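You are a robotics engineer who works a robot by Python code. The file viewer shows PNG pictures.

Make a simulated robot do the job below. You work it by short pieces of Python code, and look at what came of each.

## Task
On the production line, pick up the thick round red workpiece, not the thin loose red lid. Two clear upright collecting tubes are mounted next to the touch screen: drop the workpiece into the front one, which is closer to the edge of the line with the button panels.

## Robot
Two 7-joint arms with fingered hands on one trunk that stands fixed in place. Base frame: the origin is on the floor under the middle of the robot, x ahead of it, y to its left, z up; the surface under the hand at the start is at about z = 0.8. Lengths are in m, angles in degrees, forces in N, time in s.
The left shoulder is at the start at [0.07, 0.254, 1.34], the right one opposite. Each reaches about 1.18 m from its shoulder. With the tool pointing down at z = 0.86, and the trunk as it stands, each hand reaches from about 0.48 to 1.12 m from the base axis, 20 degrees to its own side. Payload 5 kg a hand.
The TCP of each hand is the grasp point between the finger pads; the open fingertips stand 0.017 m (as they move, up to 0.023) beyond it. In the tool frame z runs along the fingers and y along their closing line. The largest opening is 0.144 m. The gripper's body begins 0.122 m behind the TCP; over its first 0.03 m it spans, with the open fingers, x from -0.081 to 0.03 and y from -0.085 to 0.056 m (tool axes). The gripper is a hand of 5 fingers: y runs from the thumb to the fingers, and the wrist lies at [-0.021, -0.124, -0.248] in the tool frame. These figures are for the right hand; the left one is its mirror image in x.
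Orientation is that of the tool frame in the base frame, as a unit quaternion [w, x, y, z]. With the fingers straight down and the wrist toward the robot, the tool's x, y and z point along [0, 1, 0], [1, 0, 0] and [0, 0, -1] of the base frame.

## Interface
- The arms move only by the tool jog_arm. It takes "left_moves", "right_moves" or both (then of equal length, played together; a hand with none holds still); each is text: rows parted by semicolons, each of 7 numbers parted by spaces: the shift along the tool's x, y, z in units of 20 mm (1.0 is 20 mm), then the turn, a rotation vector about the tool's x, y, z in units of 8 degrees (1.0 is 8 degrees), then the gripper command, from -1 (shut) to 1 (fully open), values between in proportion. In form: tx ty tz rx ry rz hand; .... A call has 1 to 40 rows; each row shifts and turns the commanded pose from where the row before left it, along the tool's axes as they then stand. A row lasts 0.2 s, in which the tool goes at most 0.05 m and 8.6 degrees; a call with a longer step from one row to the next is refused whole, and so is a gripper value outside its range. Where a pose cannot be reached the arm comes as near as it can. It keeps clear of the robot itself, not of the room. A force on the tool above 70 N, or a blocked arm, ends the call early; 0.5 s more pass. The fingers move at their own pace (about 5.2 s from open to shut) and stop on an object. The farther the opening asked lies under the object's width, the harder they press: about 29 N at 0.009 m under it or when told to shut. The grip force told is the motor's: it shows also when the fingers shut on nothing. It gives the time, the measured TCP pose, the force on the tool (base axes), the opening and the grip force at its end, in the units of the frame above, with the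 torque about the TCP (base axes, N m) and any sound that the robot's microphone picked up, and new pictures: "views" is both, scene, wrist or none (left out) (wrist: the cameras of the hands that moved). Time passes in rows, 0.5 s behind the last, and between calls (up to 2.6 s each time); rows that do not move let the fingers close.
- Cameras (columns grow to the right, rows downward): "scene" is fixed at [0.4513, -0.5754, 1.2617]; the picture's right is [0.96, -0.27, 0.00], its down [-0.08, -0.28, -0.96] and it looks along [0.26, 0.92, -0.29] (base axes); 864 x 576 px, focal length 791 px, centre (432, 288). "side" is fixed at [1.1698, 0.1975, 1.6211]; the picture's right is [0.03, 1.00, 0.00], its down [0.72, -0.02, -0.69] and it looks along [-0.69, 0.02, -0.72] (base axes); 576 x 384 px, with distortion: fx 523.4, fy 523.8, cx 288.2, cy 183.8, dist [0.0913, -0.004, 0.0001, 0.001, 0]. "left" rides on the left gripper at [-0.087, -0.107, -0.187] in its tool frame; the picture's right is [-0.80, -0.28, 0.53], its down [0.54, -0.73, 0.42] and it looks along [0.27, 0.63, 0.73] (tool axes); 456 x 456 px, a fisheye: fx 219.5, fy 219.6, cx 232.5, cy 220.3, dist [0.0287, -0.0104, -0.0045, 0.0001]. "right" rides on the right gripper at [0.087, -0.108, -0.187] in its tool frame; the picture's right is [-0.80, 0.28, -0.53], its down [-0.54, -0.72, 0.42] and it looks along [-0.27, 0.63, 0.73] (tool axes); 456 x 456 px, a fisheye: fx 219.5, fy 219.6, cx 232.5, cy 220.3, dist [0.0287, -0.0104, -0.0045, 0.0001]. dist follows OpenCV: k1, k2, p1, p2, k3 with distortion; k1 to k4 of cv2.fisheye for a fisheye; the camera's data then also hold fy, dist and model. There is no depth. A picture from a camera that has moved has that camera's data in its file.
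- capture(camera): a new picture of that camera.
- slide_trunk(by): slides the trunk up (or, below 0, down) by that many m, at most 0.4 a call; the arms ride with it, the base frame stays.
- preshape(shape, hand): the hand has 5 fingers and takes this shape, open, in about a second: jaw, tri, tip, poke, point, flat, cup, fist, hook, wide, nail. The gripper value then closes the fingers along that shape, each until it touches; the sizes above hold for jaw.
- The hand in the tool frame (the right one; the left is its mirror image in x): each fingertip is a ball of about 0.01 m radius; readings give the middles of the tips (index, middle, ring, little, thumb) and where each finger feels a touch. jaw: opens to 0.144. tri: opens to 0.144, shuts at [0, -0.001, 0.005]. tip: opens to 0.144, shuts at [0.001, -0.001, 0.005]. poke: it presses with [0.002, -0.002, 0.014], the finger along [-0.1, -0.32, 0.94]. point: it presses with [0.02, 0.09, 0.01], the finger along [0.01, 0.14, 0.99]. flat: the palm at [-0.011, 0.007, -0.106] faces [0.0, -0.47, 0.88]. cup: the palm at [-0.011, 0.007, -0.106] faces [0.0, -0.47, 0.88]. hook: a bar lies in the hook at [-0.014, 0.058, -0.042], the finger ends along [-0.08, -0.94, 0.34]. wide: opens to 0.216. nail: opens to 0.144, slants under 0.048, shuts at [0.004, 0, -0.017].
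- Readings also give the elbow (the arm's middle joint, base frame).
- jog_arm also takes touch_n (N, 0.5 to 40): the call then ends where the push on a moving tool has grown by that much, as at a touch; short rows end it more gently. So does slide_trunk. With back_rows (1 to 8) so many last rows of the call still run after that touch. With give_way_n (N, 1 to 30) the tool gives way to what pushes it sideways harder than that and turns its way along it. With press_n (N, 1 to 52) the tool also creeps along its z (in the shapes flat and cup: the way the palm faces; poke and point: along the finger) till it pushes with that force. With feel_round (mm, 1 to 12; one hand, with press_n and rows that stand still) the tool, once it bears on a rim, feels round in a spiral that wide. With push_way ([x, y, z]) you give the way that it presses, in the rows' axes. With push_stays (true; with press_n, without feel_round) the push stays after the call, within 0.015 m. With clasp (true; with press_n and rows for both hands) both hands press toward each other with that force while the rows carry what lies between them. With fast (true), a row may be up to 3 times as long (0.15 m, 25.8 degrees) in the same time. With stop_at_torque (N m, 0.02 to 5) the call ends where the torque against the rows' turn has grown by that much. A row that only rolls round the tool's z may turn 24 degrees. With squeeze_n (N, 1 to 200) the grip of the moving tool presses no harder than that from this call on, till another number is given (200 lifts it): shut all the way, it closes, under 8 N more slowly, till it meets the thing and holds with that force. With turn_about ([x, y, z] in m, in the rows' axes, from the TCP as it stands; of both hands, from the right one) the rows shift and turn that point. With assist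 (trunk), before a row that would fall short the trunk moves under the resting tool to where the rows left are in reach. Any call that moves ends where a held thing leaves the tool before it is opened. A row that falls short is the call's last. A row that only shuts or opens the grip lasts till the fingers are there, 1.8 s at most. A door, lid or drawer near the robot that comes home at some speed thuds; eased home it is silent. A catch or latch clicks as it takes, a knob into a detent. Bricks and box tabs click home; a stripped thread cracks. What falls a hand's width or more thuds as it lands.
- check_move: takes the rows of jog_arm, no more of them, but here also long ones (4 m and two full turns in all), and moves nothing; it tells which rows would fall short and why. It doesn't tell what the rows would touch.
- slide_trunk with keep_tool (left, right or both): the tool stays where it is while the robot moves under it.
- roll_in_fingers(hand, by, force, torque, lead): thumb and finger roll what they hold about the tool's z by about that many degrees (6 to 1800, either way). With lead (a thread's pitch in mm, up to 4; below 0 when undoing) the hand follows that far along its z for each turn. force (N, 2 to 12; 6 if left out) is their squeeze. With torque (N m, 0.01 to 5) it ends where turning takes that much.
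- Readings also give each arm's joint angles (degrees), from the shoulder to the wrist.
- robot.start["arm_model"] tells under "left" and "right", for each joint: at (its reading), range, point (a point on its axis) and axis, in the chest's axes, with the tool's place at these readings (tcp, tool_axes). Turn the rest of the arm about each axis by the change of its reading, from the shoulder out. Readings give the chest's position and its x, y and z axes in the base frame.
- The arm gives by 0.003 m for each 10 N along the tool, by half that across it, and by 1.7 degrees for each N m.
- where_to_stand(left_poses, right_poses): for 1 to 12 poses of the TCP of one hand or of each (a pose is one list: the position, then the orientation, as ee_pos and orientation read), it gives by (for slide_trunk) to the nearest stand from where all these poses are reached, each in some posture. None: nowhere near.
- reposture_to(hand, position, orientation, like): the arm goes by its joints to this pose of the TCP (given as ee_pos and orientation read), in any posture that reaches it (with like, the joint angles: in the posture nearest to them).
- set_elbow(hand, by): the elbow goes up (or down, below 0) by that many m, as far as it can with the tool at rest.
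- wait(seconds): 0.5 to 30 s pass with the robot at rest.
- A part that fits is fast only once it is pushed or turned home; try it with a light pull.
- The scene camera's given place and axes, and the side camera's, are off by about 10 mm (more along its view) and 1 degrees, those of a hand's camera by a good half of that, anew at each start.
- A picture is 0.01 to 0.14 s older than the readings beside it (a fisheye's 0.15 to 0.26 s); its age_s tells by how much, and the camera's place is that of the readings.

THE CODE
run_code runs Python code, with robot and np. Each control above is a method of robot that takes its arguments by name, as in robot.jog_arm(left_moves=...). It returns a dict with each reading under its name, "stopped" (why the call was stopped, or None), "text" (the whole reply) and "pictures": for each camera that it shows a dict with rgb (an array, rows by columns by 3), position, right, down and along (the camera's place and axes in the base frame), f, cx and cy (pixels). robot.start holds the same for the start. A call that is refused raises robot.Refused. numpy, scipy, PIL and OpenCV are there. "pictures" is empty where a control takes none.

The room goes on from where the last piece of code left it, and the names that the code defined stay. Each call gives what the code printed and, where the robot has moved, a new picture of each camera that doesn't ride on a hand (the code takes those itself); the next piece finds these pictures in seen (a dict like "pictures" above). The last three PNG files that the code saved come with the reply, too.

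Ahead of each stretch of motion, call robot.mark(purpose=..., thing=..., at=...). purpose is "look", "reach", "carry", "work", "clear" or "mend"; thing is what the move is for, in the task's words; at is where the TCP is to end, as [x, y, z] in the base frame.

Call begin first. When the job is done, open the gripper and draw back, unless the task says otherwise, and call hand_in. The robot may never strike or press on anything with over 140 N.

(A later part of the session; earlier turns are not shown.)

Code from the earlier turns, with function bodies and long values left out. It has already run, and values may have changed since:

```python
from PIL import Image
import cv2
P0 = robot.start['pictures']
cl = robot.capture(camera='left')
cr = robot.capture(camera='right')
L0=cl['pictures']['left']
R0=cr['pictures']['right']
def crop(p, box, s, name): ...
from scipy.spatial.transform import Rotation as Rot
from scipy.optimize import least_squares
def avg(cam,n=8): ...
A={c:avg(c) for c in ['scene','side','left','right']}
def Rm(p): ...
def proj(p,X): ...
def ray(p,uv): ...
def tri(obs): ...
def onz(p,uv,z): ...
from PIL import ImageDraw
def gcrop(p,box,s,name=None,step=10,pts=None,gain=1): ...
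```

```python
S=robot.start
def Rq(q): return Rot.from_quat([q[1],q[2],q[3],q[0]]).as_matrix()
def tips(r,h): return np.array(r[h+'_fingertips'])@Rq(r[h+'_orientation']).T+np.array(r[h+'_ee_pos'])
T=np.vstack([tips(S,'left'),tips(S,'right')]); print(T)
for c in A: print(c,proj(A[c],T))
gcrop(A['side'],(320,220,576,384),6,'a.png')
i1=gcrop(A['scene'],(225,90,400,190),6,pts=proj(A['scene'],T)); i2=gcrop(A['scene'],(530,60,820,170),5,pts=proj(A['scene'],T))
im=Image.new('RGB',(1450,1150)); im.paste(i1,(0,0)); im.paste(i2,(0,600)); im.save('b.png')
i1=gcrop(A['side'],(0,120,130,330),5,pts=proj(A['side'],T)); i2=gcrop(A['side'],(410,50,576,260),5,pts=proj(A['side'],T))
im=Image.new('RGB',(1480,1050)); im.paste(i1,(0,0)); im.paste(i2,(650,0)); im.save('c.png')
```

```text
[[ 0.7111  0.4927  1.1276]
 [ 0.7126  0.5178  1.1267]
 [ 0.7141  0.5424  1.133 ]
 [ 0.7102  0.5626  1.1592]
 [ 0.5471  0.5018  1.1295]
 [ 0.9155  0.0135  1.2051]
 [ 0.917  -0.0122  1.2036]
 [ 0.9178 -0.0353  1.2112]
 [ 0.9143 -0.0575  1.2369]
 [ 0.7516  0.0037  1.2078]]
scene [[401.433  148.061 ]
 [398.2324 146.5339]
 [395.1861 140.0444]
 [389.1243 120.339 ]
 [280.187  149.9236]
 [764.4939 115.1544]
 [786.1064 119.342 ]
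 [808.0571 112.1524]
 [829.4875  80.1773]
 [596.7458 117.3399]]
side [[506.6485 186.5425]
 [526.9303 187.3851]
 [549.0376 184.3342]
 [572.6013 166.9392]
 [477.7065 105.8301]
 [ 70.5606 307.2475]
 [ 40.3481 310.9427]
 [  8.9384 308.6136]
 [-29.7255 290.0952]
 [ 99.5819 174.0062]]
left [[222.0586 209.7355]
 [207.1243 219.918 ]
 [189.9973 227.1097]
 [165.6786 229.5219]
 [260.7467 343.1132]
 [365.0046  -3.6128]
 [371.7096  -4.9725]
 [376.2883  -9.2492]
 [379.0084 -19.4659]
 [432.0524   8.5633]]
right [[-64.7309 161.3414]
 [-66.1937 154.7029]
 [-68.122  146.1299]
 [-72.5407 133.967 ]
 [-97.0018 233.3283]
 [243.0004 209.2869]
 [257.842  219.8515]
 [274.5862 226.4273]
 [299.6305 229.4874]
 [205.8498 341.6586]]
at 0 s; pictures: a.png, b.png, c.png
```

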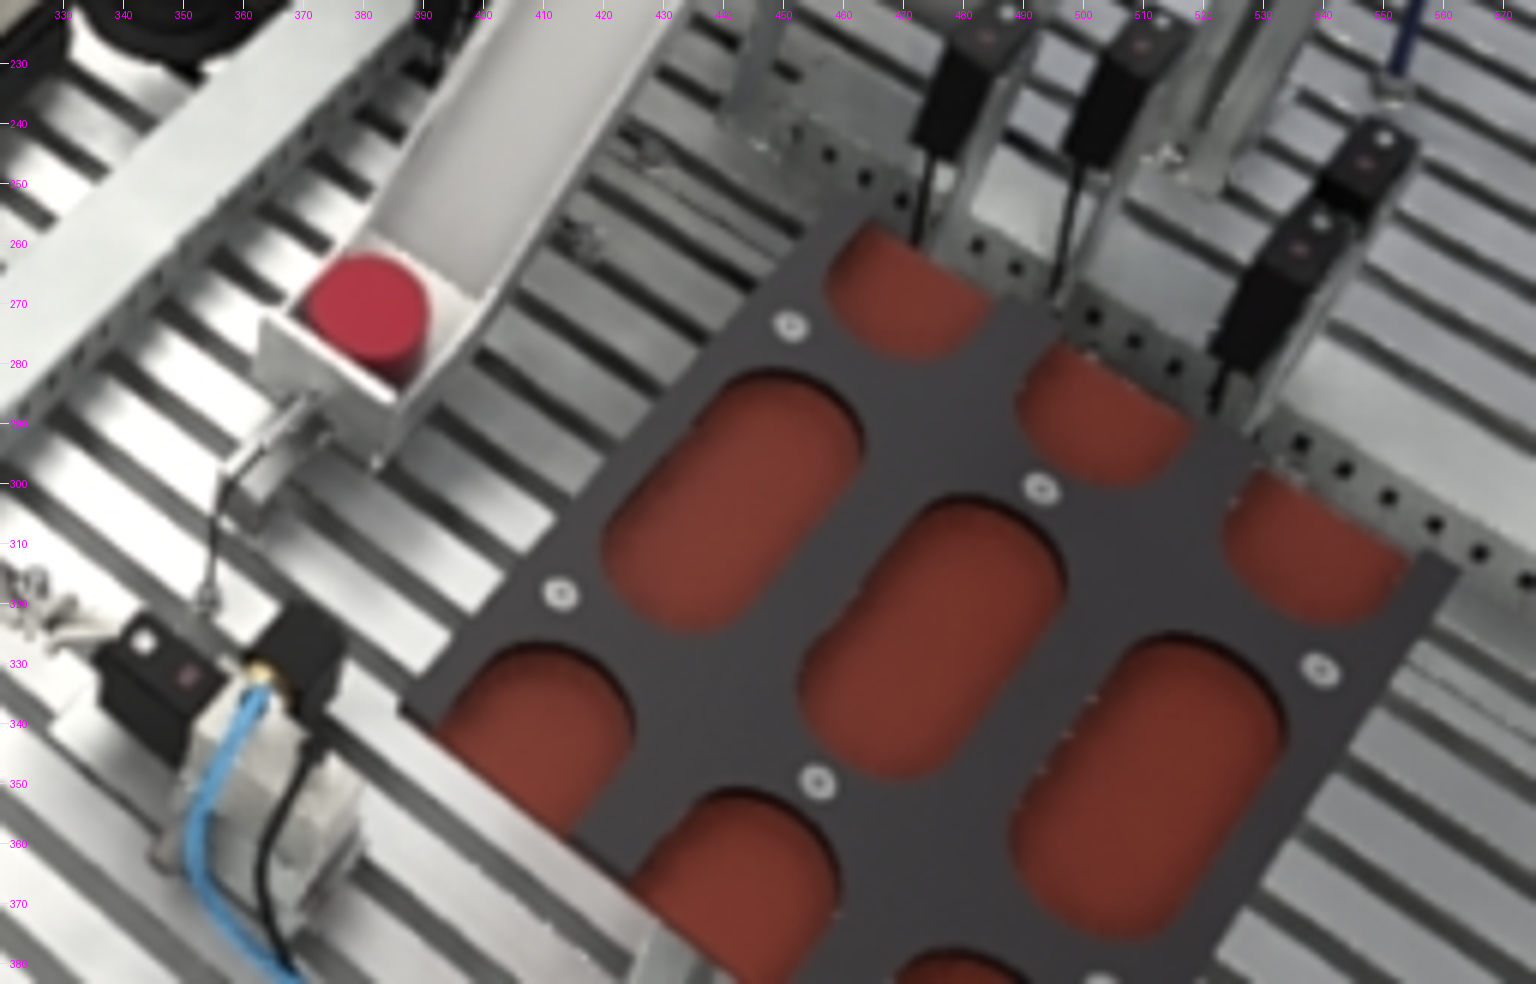

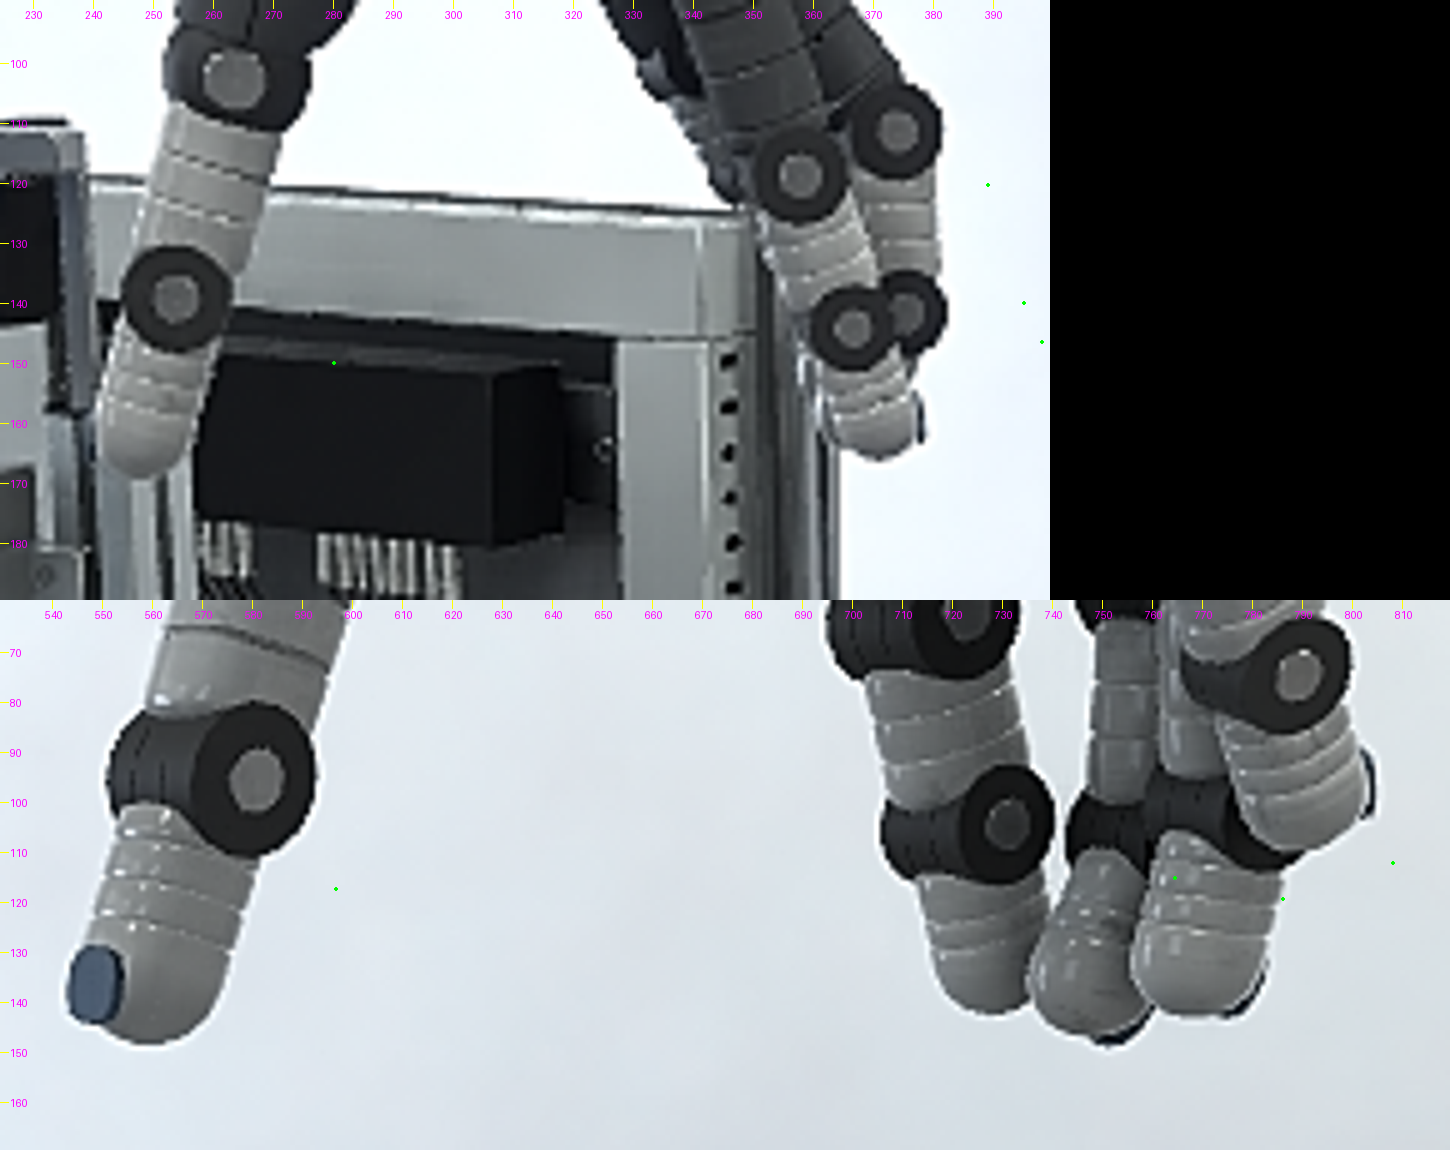

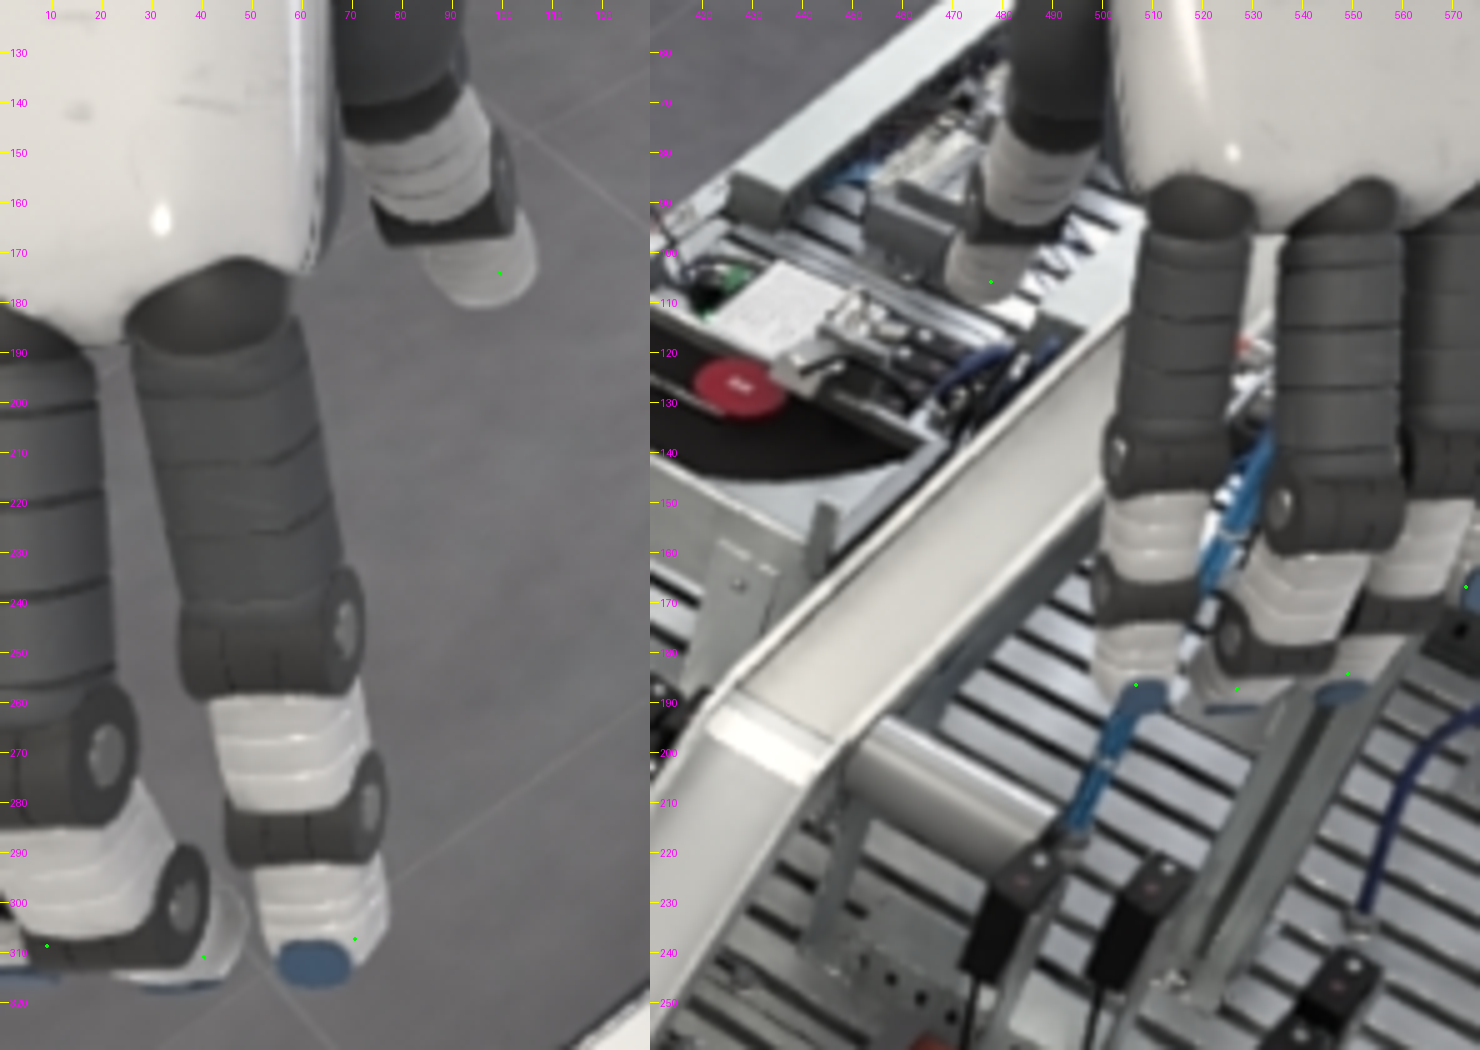

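```python
V=dict(A)  # views
camof={k:k for k in A}
OBS={
'scene':dict(A1=(368.8,314.6),A2=(435.5,326.9),B1=(393.4,301.5),B2=(458.4,312.4),C1=(415.9,289.6),C2=(478.6,299.5),wp=(348.8,383.4),front=(453.6,423.1),back=(486.2,393.6),led=(445.9,395.2),vs=(440.6,399.8),lid=(113.5,317.5)),
'side':dict(A1=(451.3,273.8),A2=(412.8,318.5),B1=(493,301),B2=(455.8,349.8),C1=(539.5,331.2),wp=(380.8,270.5),led=(351,332.2),vs=(343.3,326.2),front=(208.7,273.7),back=(242.9,303.3),lid=(427.5,126.5)),
'left':dict(A1=(292.2,258.3),A2=(306.2,210.3),B1=(262.8,251.8),B2=(277.7,207.5),C1=(237.7,245.3),C2=(252.7,205.2),wp=(348.8,261.3),front=(434.8,153.7),back=(401.7,151),vs=(351.7,207),led=(345.7,206.7),h1=(317.8,132.7),h2=(328.3,138.2),h3=(346.5,137.8),h4=(359.7,131.5),lid=(347.3,428.7)),
'right':dict(C2=(11.3,167.9),B2=(8.5,191.9),A2=(6.9,219.5),h1=(127.5,199.3),h2=(121.1,212.3),h3=(125.3,231.5),h4=(137.7,243.5),back=(84.3,296.5),front=(95.1,334.7),vs=(35.1,261.3))}
KN=[('scene',T[4],(248.7,162),1.2),('scene',T[0],(370.5,159.2),1.2),('scene',T[9],(560.5,134.5),1.5),('scene',T[5],(727.5,131.1),1.5),('scene',T[6],(747.5,134.5),1.5),('scene',T[7],(768.9,130.5),1.5),('scene',T[8],(789.5,97.5),1.5),
('side',T[9],(95.9,170.5),1.5),('side',T[5],(64.5,303.5),2),('side',T[4],(476.5,102.5),1.5),('side',T[0],(506.5,183.1),1.5)]
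cams=['scene','side','left','right']
def corr(p,d):
    R=Rm(p); q=dict(p); q['position']=np.array(p['position'])+R.T@d[:3]
    R2=Rot.from_rotvec(d[3:6]).as_matrix()@R; q['right'],q['down'],q['along']=R2; return q
def BA(verbose=True):
    names=sorted({n for o in OBS.values() for n in o if sum(n in oo for oo in OBS.values())>1})
    X0=np.array([tri([(V[v],OBS[v][n]) for v in OBS if n in OBS[v]])[0] for n in names])
    def res(x,det=False):
        D={c:x[6*i:6*i+6] for i,c in enumerate(cams)}; X=dict(zip(names,x[24:].reshape(-1,3))); r=[]
        for c in cams:
            s=1 if c in('scene','side') else .55
            r+=list(D[c][:3]/(np.array([.008,.008,.014])*s))+list(D[c][3:]/(np.radians(1)*s))
        C={v:corr(V[v],D[camof[v]]) for v in V}
        for v in OBS:
            ns=[n for n in OBS[v] if n in X]
            e=proj(C[v],np.array([X[n] for n in ns]))-np.array([OBS[v][n] for n in ns]); r+=list(e.ravel()/.4)
            if det: print(v,{n:round(float(np.linalg.norm(ee)),2) for n,ee in zip(ns,e)})
        for v,P,uv,s in KN:
            e=proj(C[v],P)[0]-uv; r+=list(e/s)
            if det: print(v,e.round(1),end='; ')
        zs=[X[n][2] for n in ['A1','A2','B1','B2','C1','C2']]; r+=list((np.array(zs)-np.mean(zs))/.0003)
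        zs=[X[n][2] for n in ['h1','h2','h3','h4']]; r+=list((np.array(zs)-np.mean(zs))/.0003)
        r.append((X['front'][2]-X['back'][2])/.0003)
        return (D,X) if det else np.array(r)
    s=least_squares(res,np.r_[np.zeros(24),X0.ravel()],loss='soft_l1',f_scale=2,x_scale=.01)
    D,X=res(s.x,True); cov=np.linalg.inv(s.jac.T@s.jac); sd=np.sqrt(np.diag(cov))[24:].reshape(-1,3)
    print()
    for c in cams: print(c,D[c][:3]*1000,np.degrees(D[c][3:]))
    for n,e in zip(names,sd): print(n,X[n],(e*1000).round(1))
    return D,X
D,X=BA()
C={c:corr(A[c],D[c]) for c in cams}
def circ(c,r,n=24): 
    a=np.linspace(0,2*np.pi,n,endpoint=False); return np.array(c)+np.stack([r*np.cos(a),r*np.sin(a),0*a],1)
pts=np.vstack([circ(X['wp'],.018),circ(X['front'],.0225),circ(X['front'],.02)])
gcrop(C['scene'],(300,350,400,430),14,'a.png',pts=proj(C['scene'],pts))
gcrop(C['scene'],(415,380,535,560),7,'b.png',pts=proj(C['scene'],pts))
gcrop(C['side'],(350,240,420,310),16,'c.png',pts=proj(C['side'],pts))
```

```text
scene {'A1': 0.06, 'A2': 0.36, 'B1': 0.07, 'B2': 0.09, 'C1': 0.11, 'C2': 0.21, 'wp': 0.13, 'front': 0.14, 'back': 0.21, 'led': 0.08, 'vs': 0.14, 'lid': 0.06}
side {'A1': 0.13, 'A2': 0.2, 'B1': 0.12, 'B2': 0.09, 'C1': 0.06, 'wp': 0.25, 'led': 0.08, 'vs': 0.15, 'front': 0.21, 'back': 0.17, 'lid': 0.15}
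left {'A1': 0.1, 'A2': 0.34, 'B1': 0.17, 'B2': 0.04, 'C1': 0.17, 'C2': 0.26, 'wp': 0.25, 'front': 0.24, 'back': 0.15, 'vs': 0.29, 'led': 0.08, 'h1': 0.05, 'h2': 0.08, 'h3': 0.04, 'h4': 0.04, 'lid': 0.13}
right {'C2': 0.14, 'B2': 0.07, 'A2': 0.08, 'h1': 0.05, 'h2': 0.07, 'h3': 0.02, 'h4': 0.03, 'back': 0.3, 'front': 0.33, 'vs': 0.22}
scene [-0.6 -0.8]; scene [0.4 0.1]; scene [-0.1 -0.7]; scene [-0.3  0.2]; scene [0.5 1.3]; scene [ 0.2 -1.4]; scene [-0.1  0.6]; side [0.  0.1]; side [1.  0.2]; side [0.3 0.4]; side [-1.   0.5]; 
scene [11.1409 -9.4188  3.6148] [-0.3503 -1.5891 -0.1412]
side [4.7516 3.6064 2.7932] [ 0.0103  0.1581 -0.0148]
left [1.4649 0.4204 0.6608] [-0.1039  0.0725 -0.5075]
right [0.4931 0.9224 1.0131] [0.3828 0.1182 0.197 ]
A1 [0.7002 0.4751 0.9097] [1.2 1.7 1.3]
A2 [0.7762 0.3989 0.9096] [1.1 1.5 1.3]
B1 [0.7495 0.525  0.9096] [1.2 1.8 1.4]
B2 [0.8262 0.4488 0.9096] [1.2 1.6 1.3]
C1 [0.7994 0.5747 0.9097] [1.3 2.  1.4]
C2 [0.8758 0.4986 0.9096] [1.4 2.  1.4]
back [0.7514 0.146  0.9224] [1.2 1.2 1.1]
front [0.6962 0.0909 0.9223] [1.4 1.3 1.2]
h1 [1.0564 0.2091 0.8116] [3.  2.1 3.2]
h2 [1.009  0.2001 0.8116] [2.7 2.  3.2]
h3 [0.967  0.1578 0.8116] [2.5 2.  3.2]
h4 [0.9573 0.1101 0.8116] [2.4 2.1 3.2]
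led [0.763  0.3136 0.8466] [1.3 1.5 1.4]
lid [0.3598 0.5079 0.9275] [1.6 2.2 1.8]
vs [0.7524 0.3025 0.8466] [1.3 1.5 1.4]
wp [0.6499 0.3792 0.8496] [1.3 1.7 1.5]
at 0 s; pictures: a.png, b.png, c.png
```

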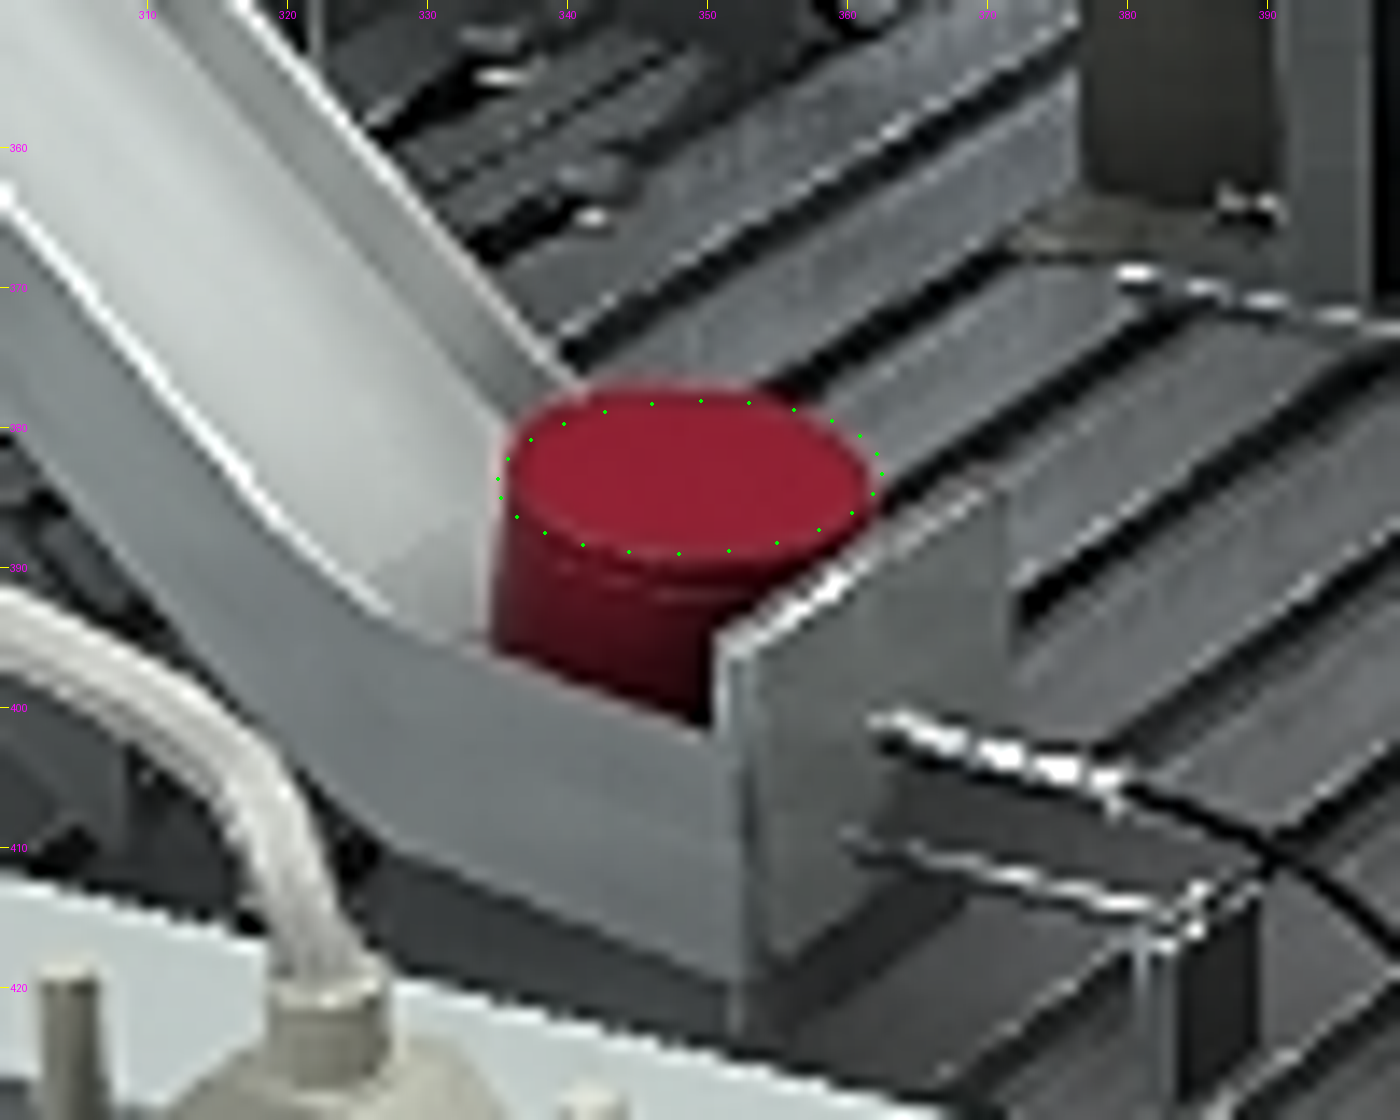

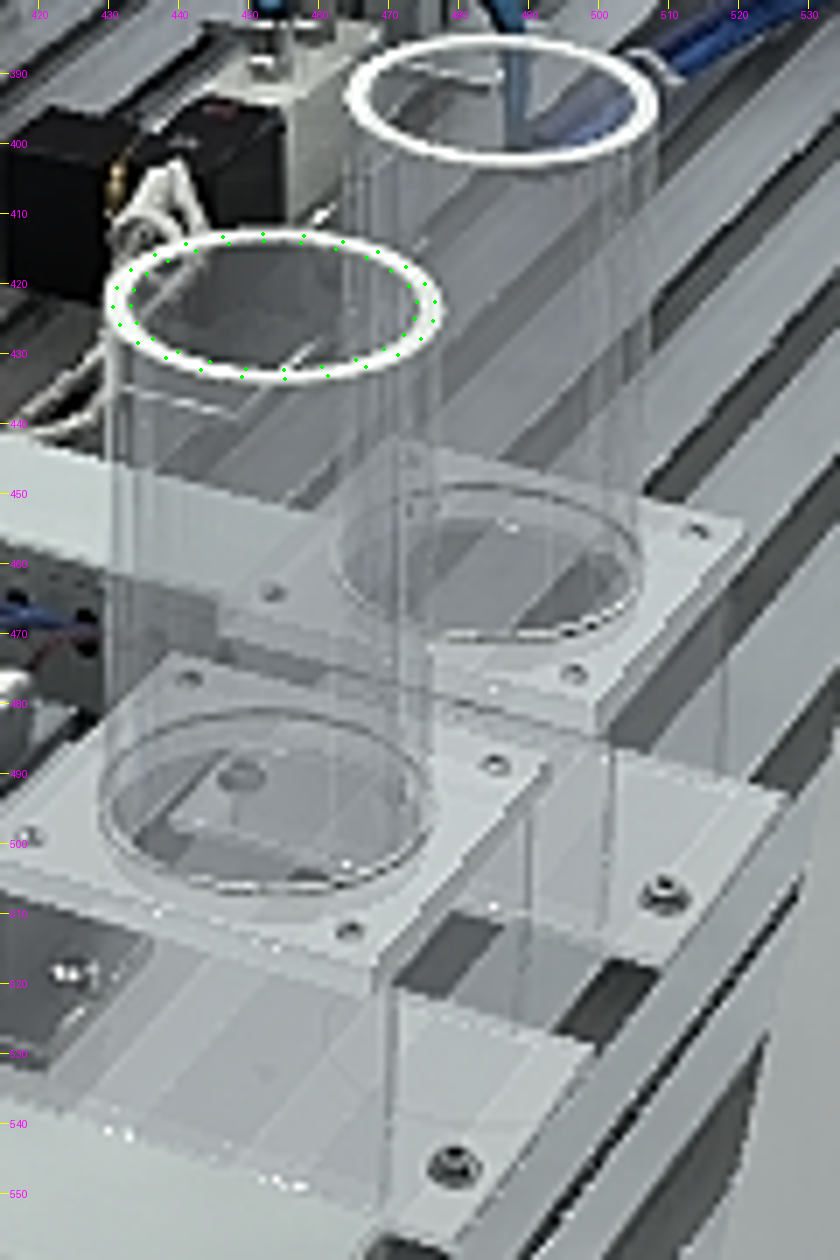

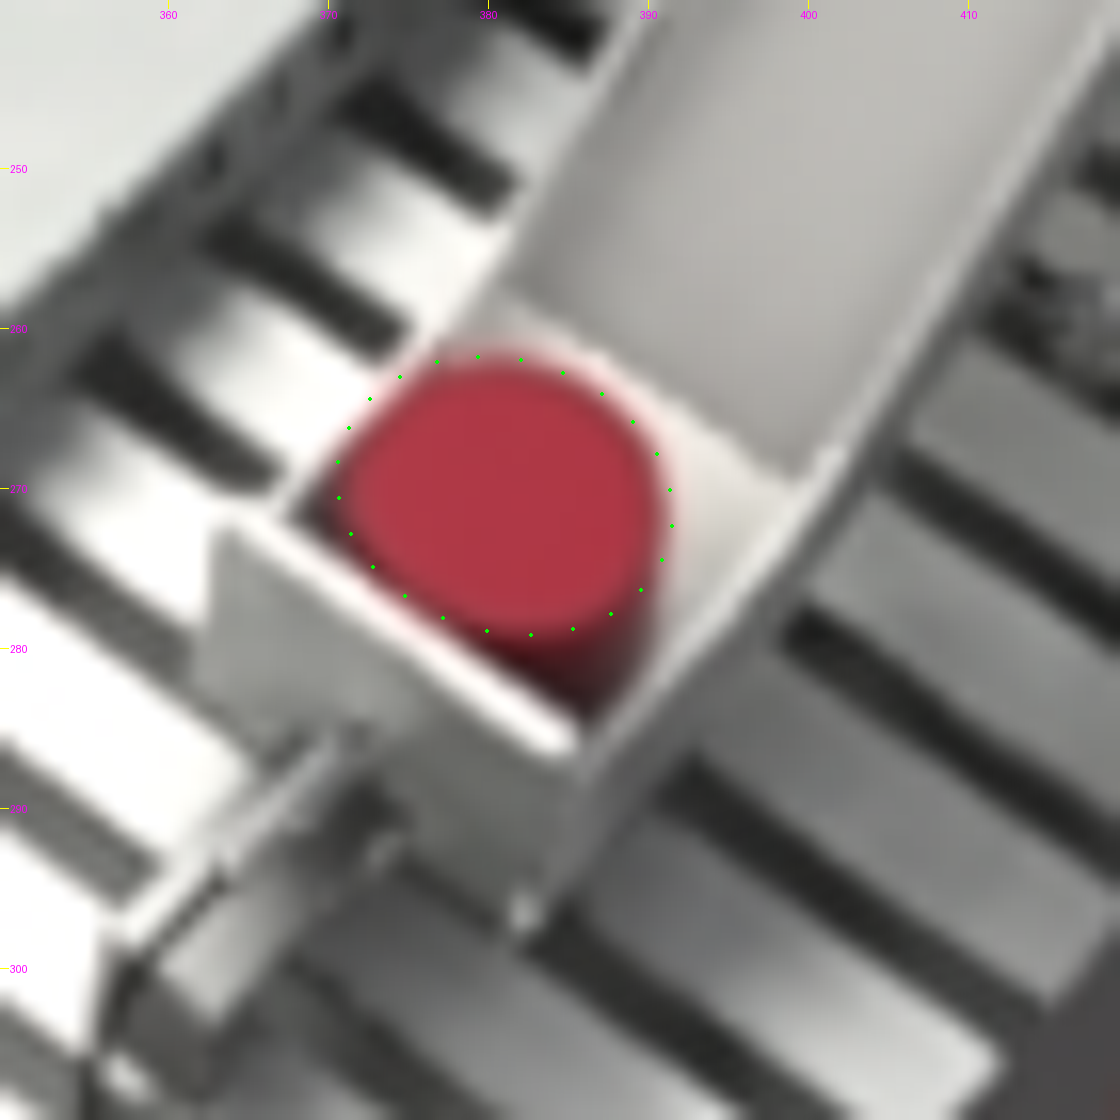

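```python
eu=np.array([1,-1,0])/2**.5; ev=np.array([1,1,0])/2**.5; ez=np.array([0,0,1.])
B=np.array([eu,ev,ez]); W=X['wp'].copy()
def ln(P): return (1000*(B@(P-W))).round(1)
e1=tri([(C['scene'],(351.6,395.8)),(C['side'],(363.7,271.4)),(C['left'],(360.5,255.8))]); e2=tri([(C['scene'],(370.6,384.1)),(C['side'],(385.1,286.2)),(C['left'],(342,252))])
print(ln(e1[0]),e1[1],ln(e2[0]),e2[1])
def onv(p,uv,v):
    o,d=ray(p,uv); return o+d*(v-(o-W)@ev)/(d@ev)
v1=(e1[0]-W)@ev; v2=(e2[0]-W)@ev
for xy in [(710,738),(500,655),(390,612),(300,540),(0,190),(735,980),(400,855)]:
    print('near wall',xy,ln(onv(C['scene'],(300+xy[0]/14-.5,350+xy[1]/14-.5),v1)))
for xy in [(560,362),(250,10)]:
    print('far wall',xy,ln(onv(C['scene'],(300+xy[0]/14-.5,350+xy[1]/14-.5),v2)))
for n in X: print(n,ln(X[n]))
for uv in [(335,312.5),(466,335.5),(512,303),(391,284.5)]: print('pallet',ln(onz(C['scene'],uv,.9096)))
# top-face edge fit
es=[(508,470),(530,425),(580,397),(660,385),(740,390),(810,415),(860,455),(874,490),(850,528),(790,553),(710,562),(630,553),(560,528),(522,500)]
es=np.array([(300+x/14-.5,350+y/14-.5) for x,y in es])
ed=[(340,490),(370,425),(430,370),(500,352),(570,370),(640,430),(668,510),(650,580),(600,622),(530,634),(450,612),(375,555)]
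ed=np.array([(350+x/16-.5,240+y/16-.5) for x,y in ed])
def fitcirc(data,c0,r0,level=False):
    def f(x):
        n=ez+(0 if level else 1)*(x[4]*eu+x[5]*ev); n=n/np.linalg.norm(n); r=[]
        for p,E in data:
            for uv in E:
                o,d=ray(p,uv); P=o+d*((x[:3]-o)@n)/(d@n); r.append(np.linalg.norm(P-x[:3])-x[3])
        return np.array(r)*1000
    s=least_squares(f,np.r_[c0,r0,0,0],x_scale=[.001]*4+[.02]*2); return s.x,np.std(s.fun)
x,sd=fitcirc([(C['scene'],es),(C['side'],ed)],W,.0175); print(x,np.degrees(x[4:]),sd)
gcrop(C['scene'],(0,60,420,460),3,'a.png',step=20)
gcrop(C['left'],(40,260,456,456),4,'b.png',step=20,gain=1.4)
```

```text
[ 18.2 -21.9  -5.5] [np.float64(0.6), np.float64(0.9), np.float64(0.9)] [18.7 21.8 -5.6] [np.float64(1.3), np.float64(0.9), np.float64(1.4)]
near wall (710, 738) [ 16.2 -21.9 -14.4]
near wall (500, 655) [ -7.  -21.9 -11. ]
near wall (390, 612) [-19.3 -21.9  -9.3]
near wall (300, 540) [-29.2 -21.9  -4.1]
near wall (0, 190) [-62.4 -21.9  24.8]
near wall (735, 980) [ 18.3 -21.9 -38.4]
near wall (400, 855) [-19.1 -21.9 -34.1]
far wall (560, 362) [-29.4  21.8  -2.4]
far wall (250, 10) [-64.7  21.8  27.6]
A1 [-32.3 103.4  60.1]
A2 [ 75.4 103.2  60. ]
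B1 [-32.7 173.5  60. ]
B2 [ 75.4 173.9  60. ]
C1 [-32.5 243.9  60.1]
C2 [ 75.3 244.2  60. ]
back [236.7 -93.2  72.8]
front [ 236.6 -171.1   72.7]
h1 [407.7 167.2 -38. ]
h2 [380.6 127.2 -38. ]
h3 [380.8  67.6 -38. ]
h4 [407.7  27.1 -38. ]
led [126.4  33.5  -3. ]
lid [-296.1 -114.1   77.9]
vs [126.8  18.2  -3. ]
wp [0. 0. 0.]
pallet [-80.1  88.6  60. ]
pallet [126.6  91.3  60. ]
pallet [126.8 252.4  60. ]
pallet [-81.8 250.3  60. ]
[ 0.6501  0.3797  0.8498  0.0171  0.136  -0.0207] [ 7.7907 -1.185 ] 0.4199861256151517
at 0 s; pictures: a.png, b.png
```

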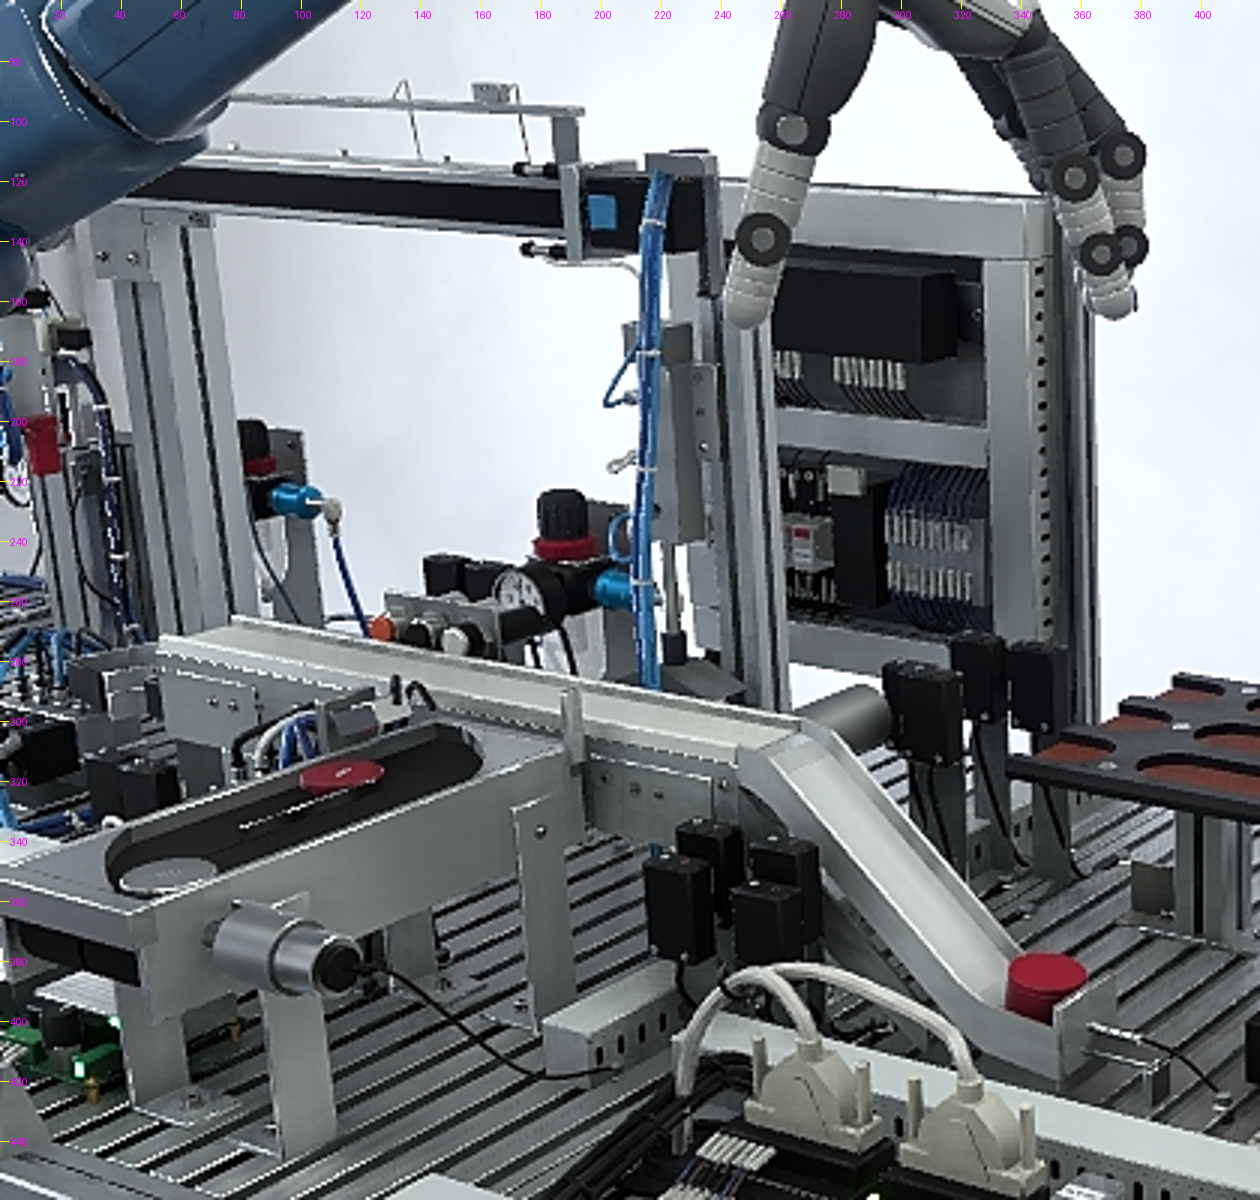

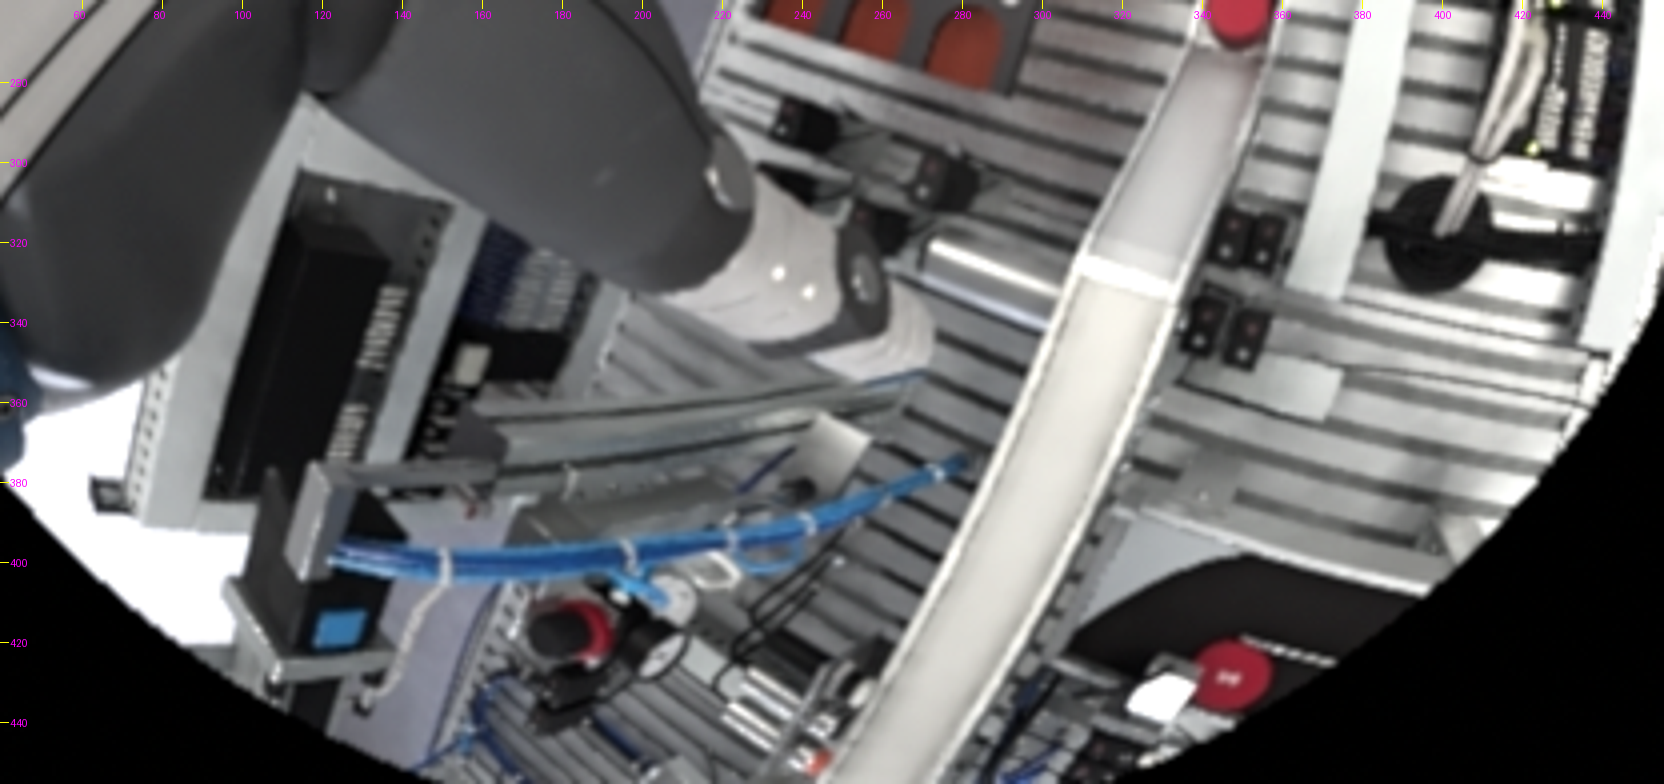

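```python
def pose(r,h='left'): return np.array(r[h+'_ee_pos'],float),Rq(r[h+'_orientation'])
def quat(R): q=Rot.from_matrix(R).as_quat(); return [q[3],q[0],q[1],q[2]]
def rows(p0,R0,path):
    out=[]; p,R=p0,R0
    for p1,R1,g in path:
        t=R.T@(p1-p)/.02; w=np.degrees(Rot.from_matrix(R.T@R1).as_rotvec())/8
        out.append(' '.join('%.4f'%a for a in [*t,*w,g])); p,R=p1,R1
    return '; '.join(out)
def slerp(R0,R1,s): return R0@Rot.from_rotvec(s*Rot.from_matrix(R0.T@R1).as_rotvec()).as_matrix()
def ease(s): s=np.clip(s,0,1); return s*s*(3-2*s)
def bez(P,s):
    P=[np.array(p) for p in P]
    while len(P)>1: P=[a*(1-s)+b*s for a,b in zip(P[:-1],P[1:])]
    return P[0]
def gv(o): return 2*o/.144-1
W=np.array([.650,.3794,.8497]); t=np.radians(8); n=np.sin(t)*eu+np.cos(t)*ez
Rg=np.array([np.cross(ev,-n),ev,-n]).T; Rd=np.array([np.cross(ev,-ez),ev,-ez]).T
p0,R0_=pose(S); pre=W+n*.04
N=20
path=[(bez([p0,p0*.4+pre*.6+ez*.09,pre+n*.09,pre],ease(i/N)),slerp(R0_,Rg,ease(i/(N-4))),gv(.052)) for i in range(1,N+1)]
print(robot.check_move(left_moves=rows(p0,R0_,path+[(W,Rg,0),(W+n*.13,Rg,0),(X['front']+ez*.06,Rd,0),(X['front']+ez*.02,Rd,0)]))['text'])
pr,Rr=pose(S,'right')
print(robot.check_move(right_moves=rows(pr,Rr,[(W+n*.13,Rg,0),(W,Rg,0),(W+n*.13,Rg,0),(X['front']+ez*.06,Rd,0),(X['front']+ez*.02,Rd,0)]))['text'])
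q=tri([(C['scene'],(556,401)),(C['right'],(141,312.5))]); print('screen corner',q,ln(q[0]))
q=tri([(C['scene'],(238,111)),(C['left'],(118,375))]); print('gantry',q,ln(q[0]))
q=tri([(C['scene'],(322,421)),(C['left'],(424,240)),(C['side'],(289,232))]); print('plug',q,ln(q[0]))
for p,R,g in path: print(ln(p))
```

```text
every row is in reach
left fingertips at the last pose, as now bent (base frame): [[0.759, 0.141, 0.938], [0.742, 0.16, 0.937], [0.726, 0.177, 0.943], [0.709, 0.19, 0.969], [0.637, 0.032, 0.94]]
every row is in reach
right fingertips at the last pose, as now bent (base frame): [[0.744, 0.153, 0.939], [0.763, 0.136, 0.938], [0.78, 0.12, 0.944], [0.793, 0.103, 0.97], [0.635, 0.03, 0.941]]
screen corner (array([0.7777, 0.0341, 0.9601]), [np.float64(1.2), np.float64(1.2)]) [ 334.4 -153.8  110.4]
gantry (array([0.5492, 0.6515, 1.1841]), [np.float64(0.8), np.float64(0.8)]) [-263.7  121.2  334.4]
plug (array([0.5861, 0.2249, 0.8771]), [np.float64(2.4), np.float64(4.6), np.float64(5.0)]) [  64.1 -154.5   27.4]
[-98.9  71.9 281.9]
[-95.   69.2 278.3]
[-88.8  65.  272.4]
[-80.8  59.7 264.3]
[-71.4  53.5 253.9]
[-60.9  46.7 241.4]
[-50.   39.7 226.8]
[-39.   32.7 210.4]
[-28.5  26.1 192.6]
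[-18.8  20.  173.7]
[-10.5  14.7 154.3]
[ -3.7  10.2 134.9]
[  1.4   6.6 116. ]
[ 4.8  3.9 98.1]
[ 6.7  2.1 81.9]
[ 7.4  0.9 67.7]
[ 7.1  0.3 55.9]
[ 6.5  0.1 47.1]
[ 5.8  0.  41.6]
[ 5.6  0.  39.6]
at 0 s; pictures: scene, side
```

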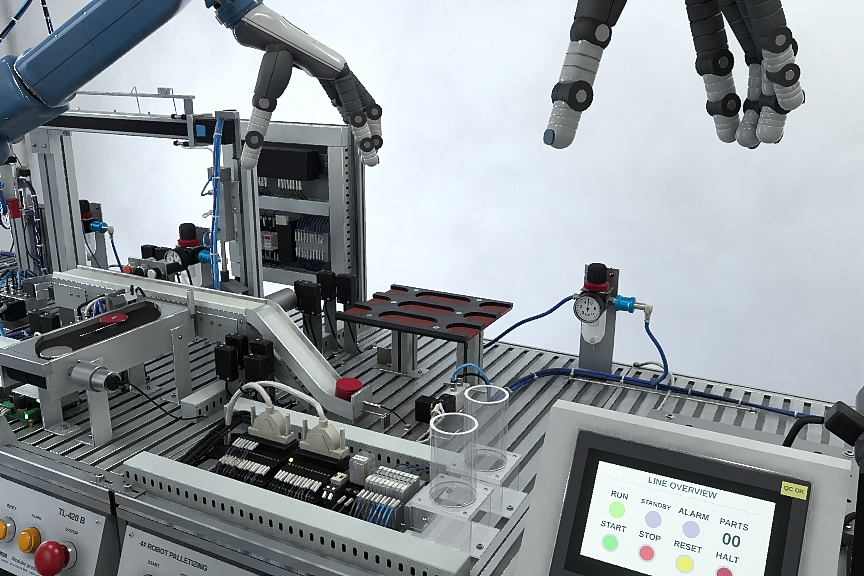

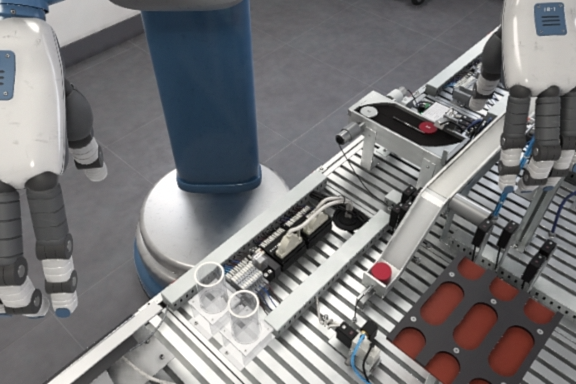

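```python
M=S['arm_model']['left']; cp=np.array(S['chest position']); cA=np.array(S['chest axes']).T
def fk(q,M=M):
    R=np.eye(3); t=np.zeros(3); pts=[]
    for i in range(7):
        a=np.array(M['axis'][i]); c=np.array(M['point'][i]); pts.append(R@c+t)
        Ri=Rot.from_rotvec(a/np.linalg.norm(a)*np.radians(q[i]-M['at'][i])).as_matrix()
        t=R@(c-Ri@c)+t; R=R@Ri
    return cp+cA@(R@np.array(M['tcp'])+t), cA@R@np.array(M['tool_axes']).T, np.array(pts)@cA.T+cp
print(fk(M['at'])[:2])
def ik(p,R,q0,M=M):
    rg=np.array(M['range'])
    def f(q):
        a,b,_=fk(q,M); return np.r_[(a-p)*1000,Rot.from_matrix(b.T@R).as_rotvec()*300,(q-q0)*.02]
    s=least_squares(f,np.clip(q0,rg[:,0]+3.1,rg[:,1]-3.1),bounds=(rg[:,0]+3,rg[:,1]-3)); return s.x,np.linalg.norm(s.fun[:6])
q=np.array(M['at'])
for i,(p,R,g) in enumerate(path[3::4]+[(W,Rg,0),(W+n*.13,Rg,0),(X['front']+ez*.06,Rd,0),(X['front']+ez*.02,Rd,0)]):
    q,e=ik(p,R,q); P=fk(q)[2]; print(q.round(0),round(e,2),'elbow',P[3],'wrist',P[5])
```

```text
(array([0.6255, 0.5015, 1.1372]), array([[-0.0008,  1.0001,  0.0041],
       [ 1.    ,  0.0008,  0.0014],
       [ 0.0014,  0.0041, -1.    ]]))
[ 22.  62.  -3. 123.  53. -93.  34.] 0.0 elbow [0.1869 0.6654 1.1453] wrist [0.5118 0.4793 1.3637]
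[  28.   52.  -15.  125.   34. -105.   50.] 0.0 elbow [0.2364 0.6196 1.0962] wrist [0.5327 0.3873 1.311 ]
[  32.   47.  -31.  121.   21. -112.   67.] 0.01 elbow [0.2711 0.583  1.0716] wrist [0.5632 0.3073 1.2345]
[  30.   44.  -37.  116.   15. -112.   75.] 0.0 elbow [0.2726 0.5624 1.0493] wrist [0.5775 0.2774 1.1661]
[  28.   44.  -38.  115.   14. -109.   76.] 0.0 elbow [0.2625 0.562  1.0421] wrist [0.5756 0.278  1.1381]
[  26.   44.  -39.  113.   12. -105.   78.] 0.0 elbow [0.2476 0.5624 1.0334] wrist [0.5716 0.2819 1.0985]
[  50.   52.  -56.  118.   32. -112.   88.] 0.02 elbow [0.3216 0.6067 1.1575] wrist [0.5844 0.2691 1.2272]
[  74.   27.  -85.  108.   44. -112.  118.] 0.01 elbow [0.4869 0.4382 1.2246] wrist [0.5932 0.018  1.2305]
[  72.   27.  -87.  107.   41. -109.  119.] 0.0 elbow [0.482  0.4367 1.2063] wrist [0.5932 0.018  1.1905]
at 0 s; pictures: none, as the robot has not moved
```

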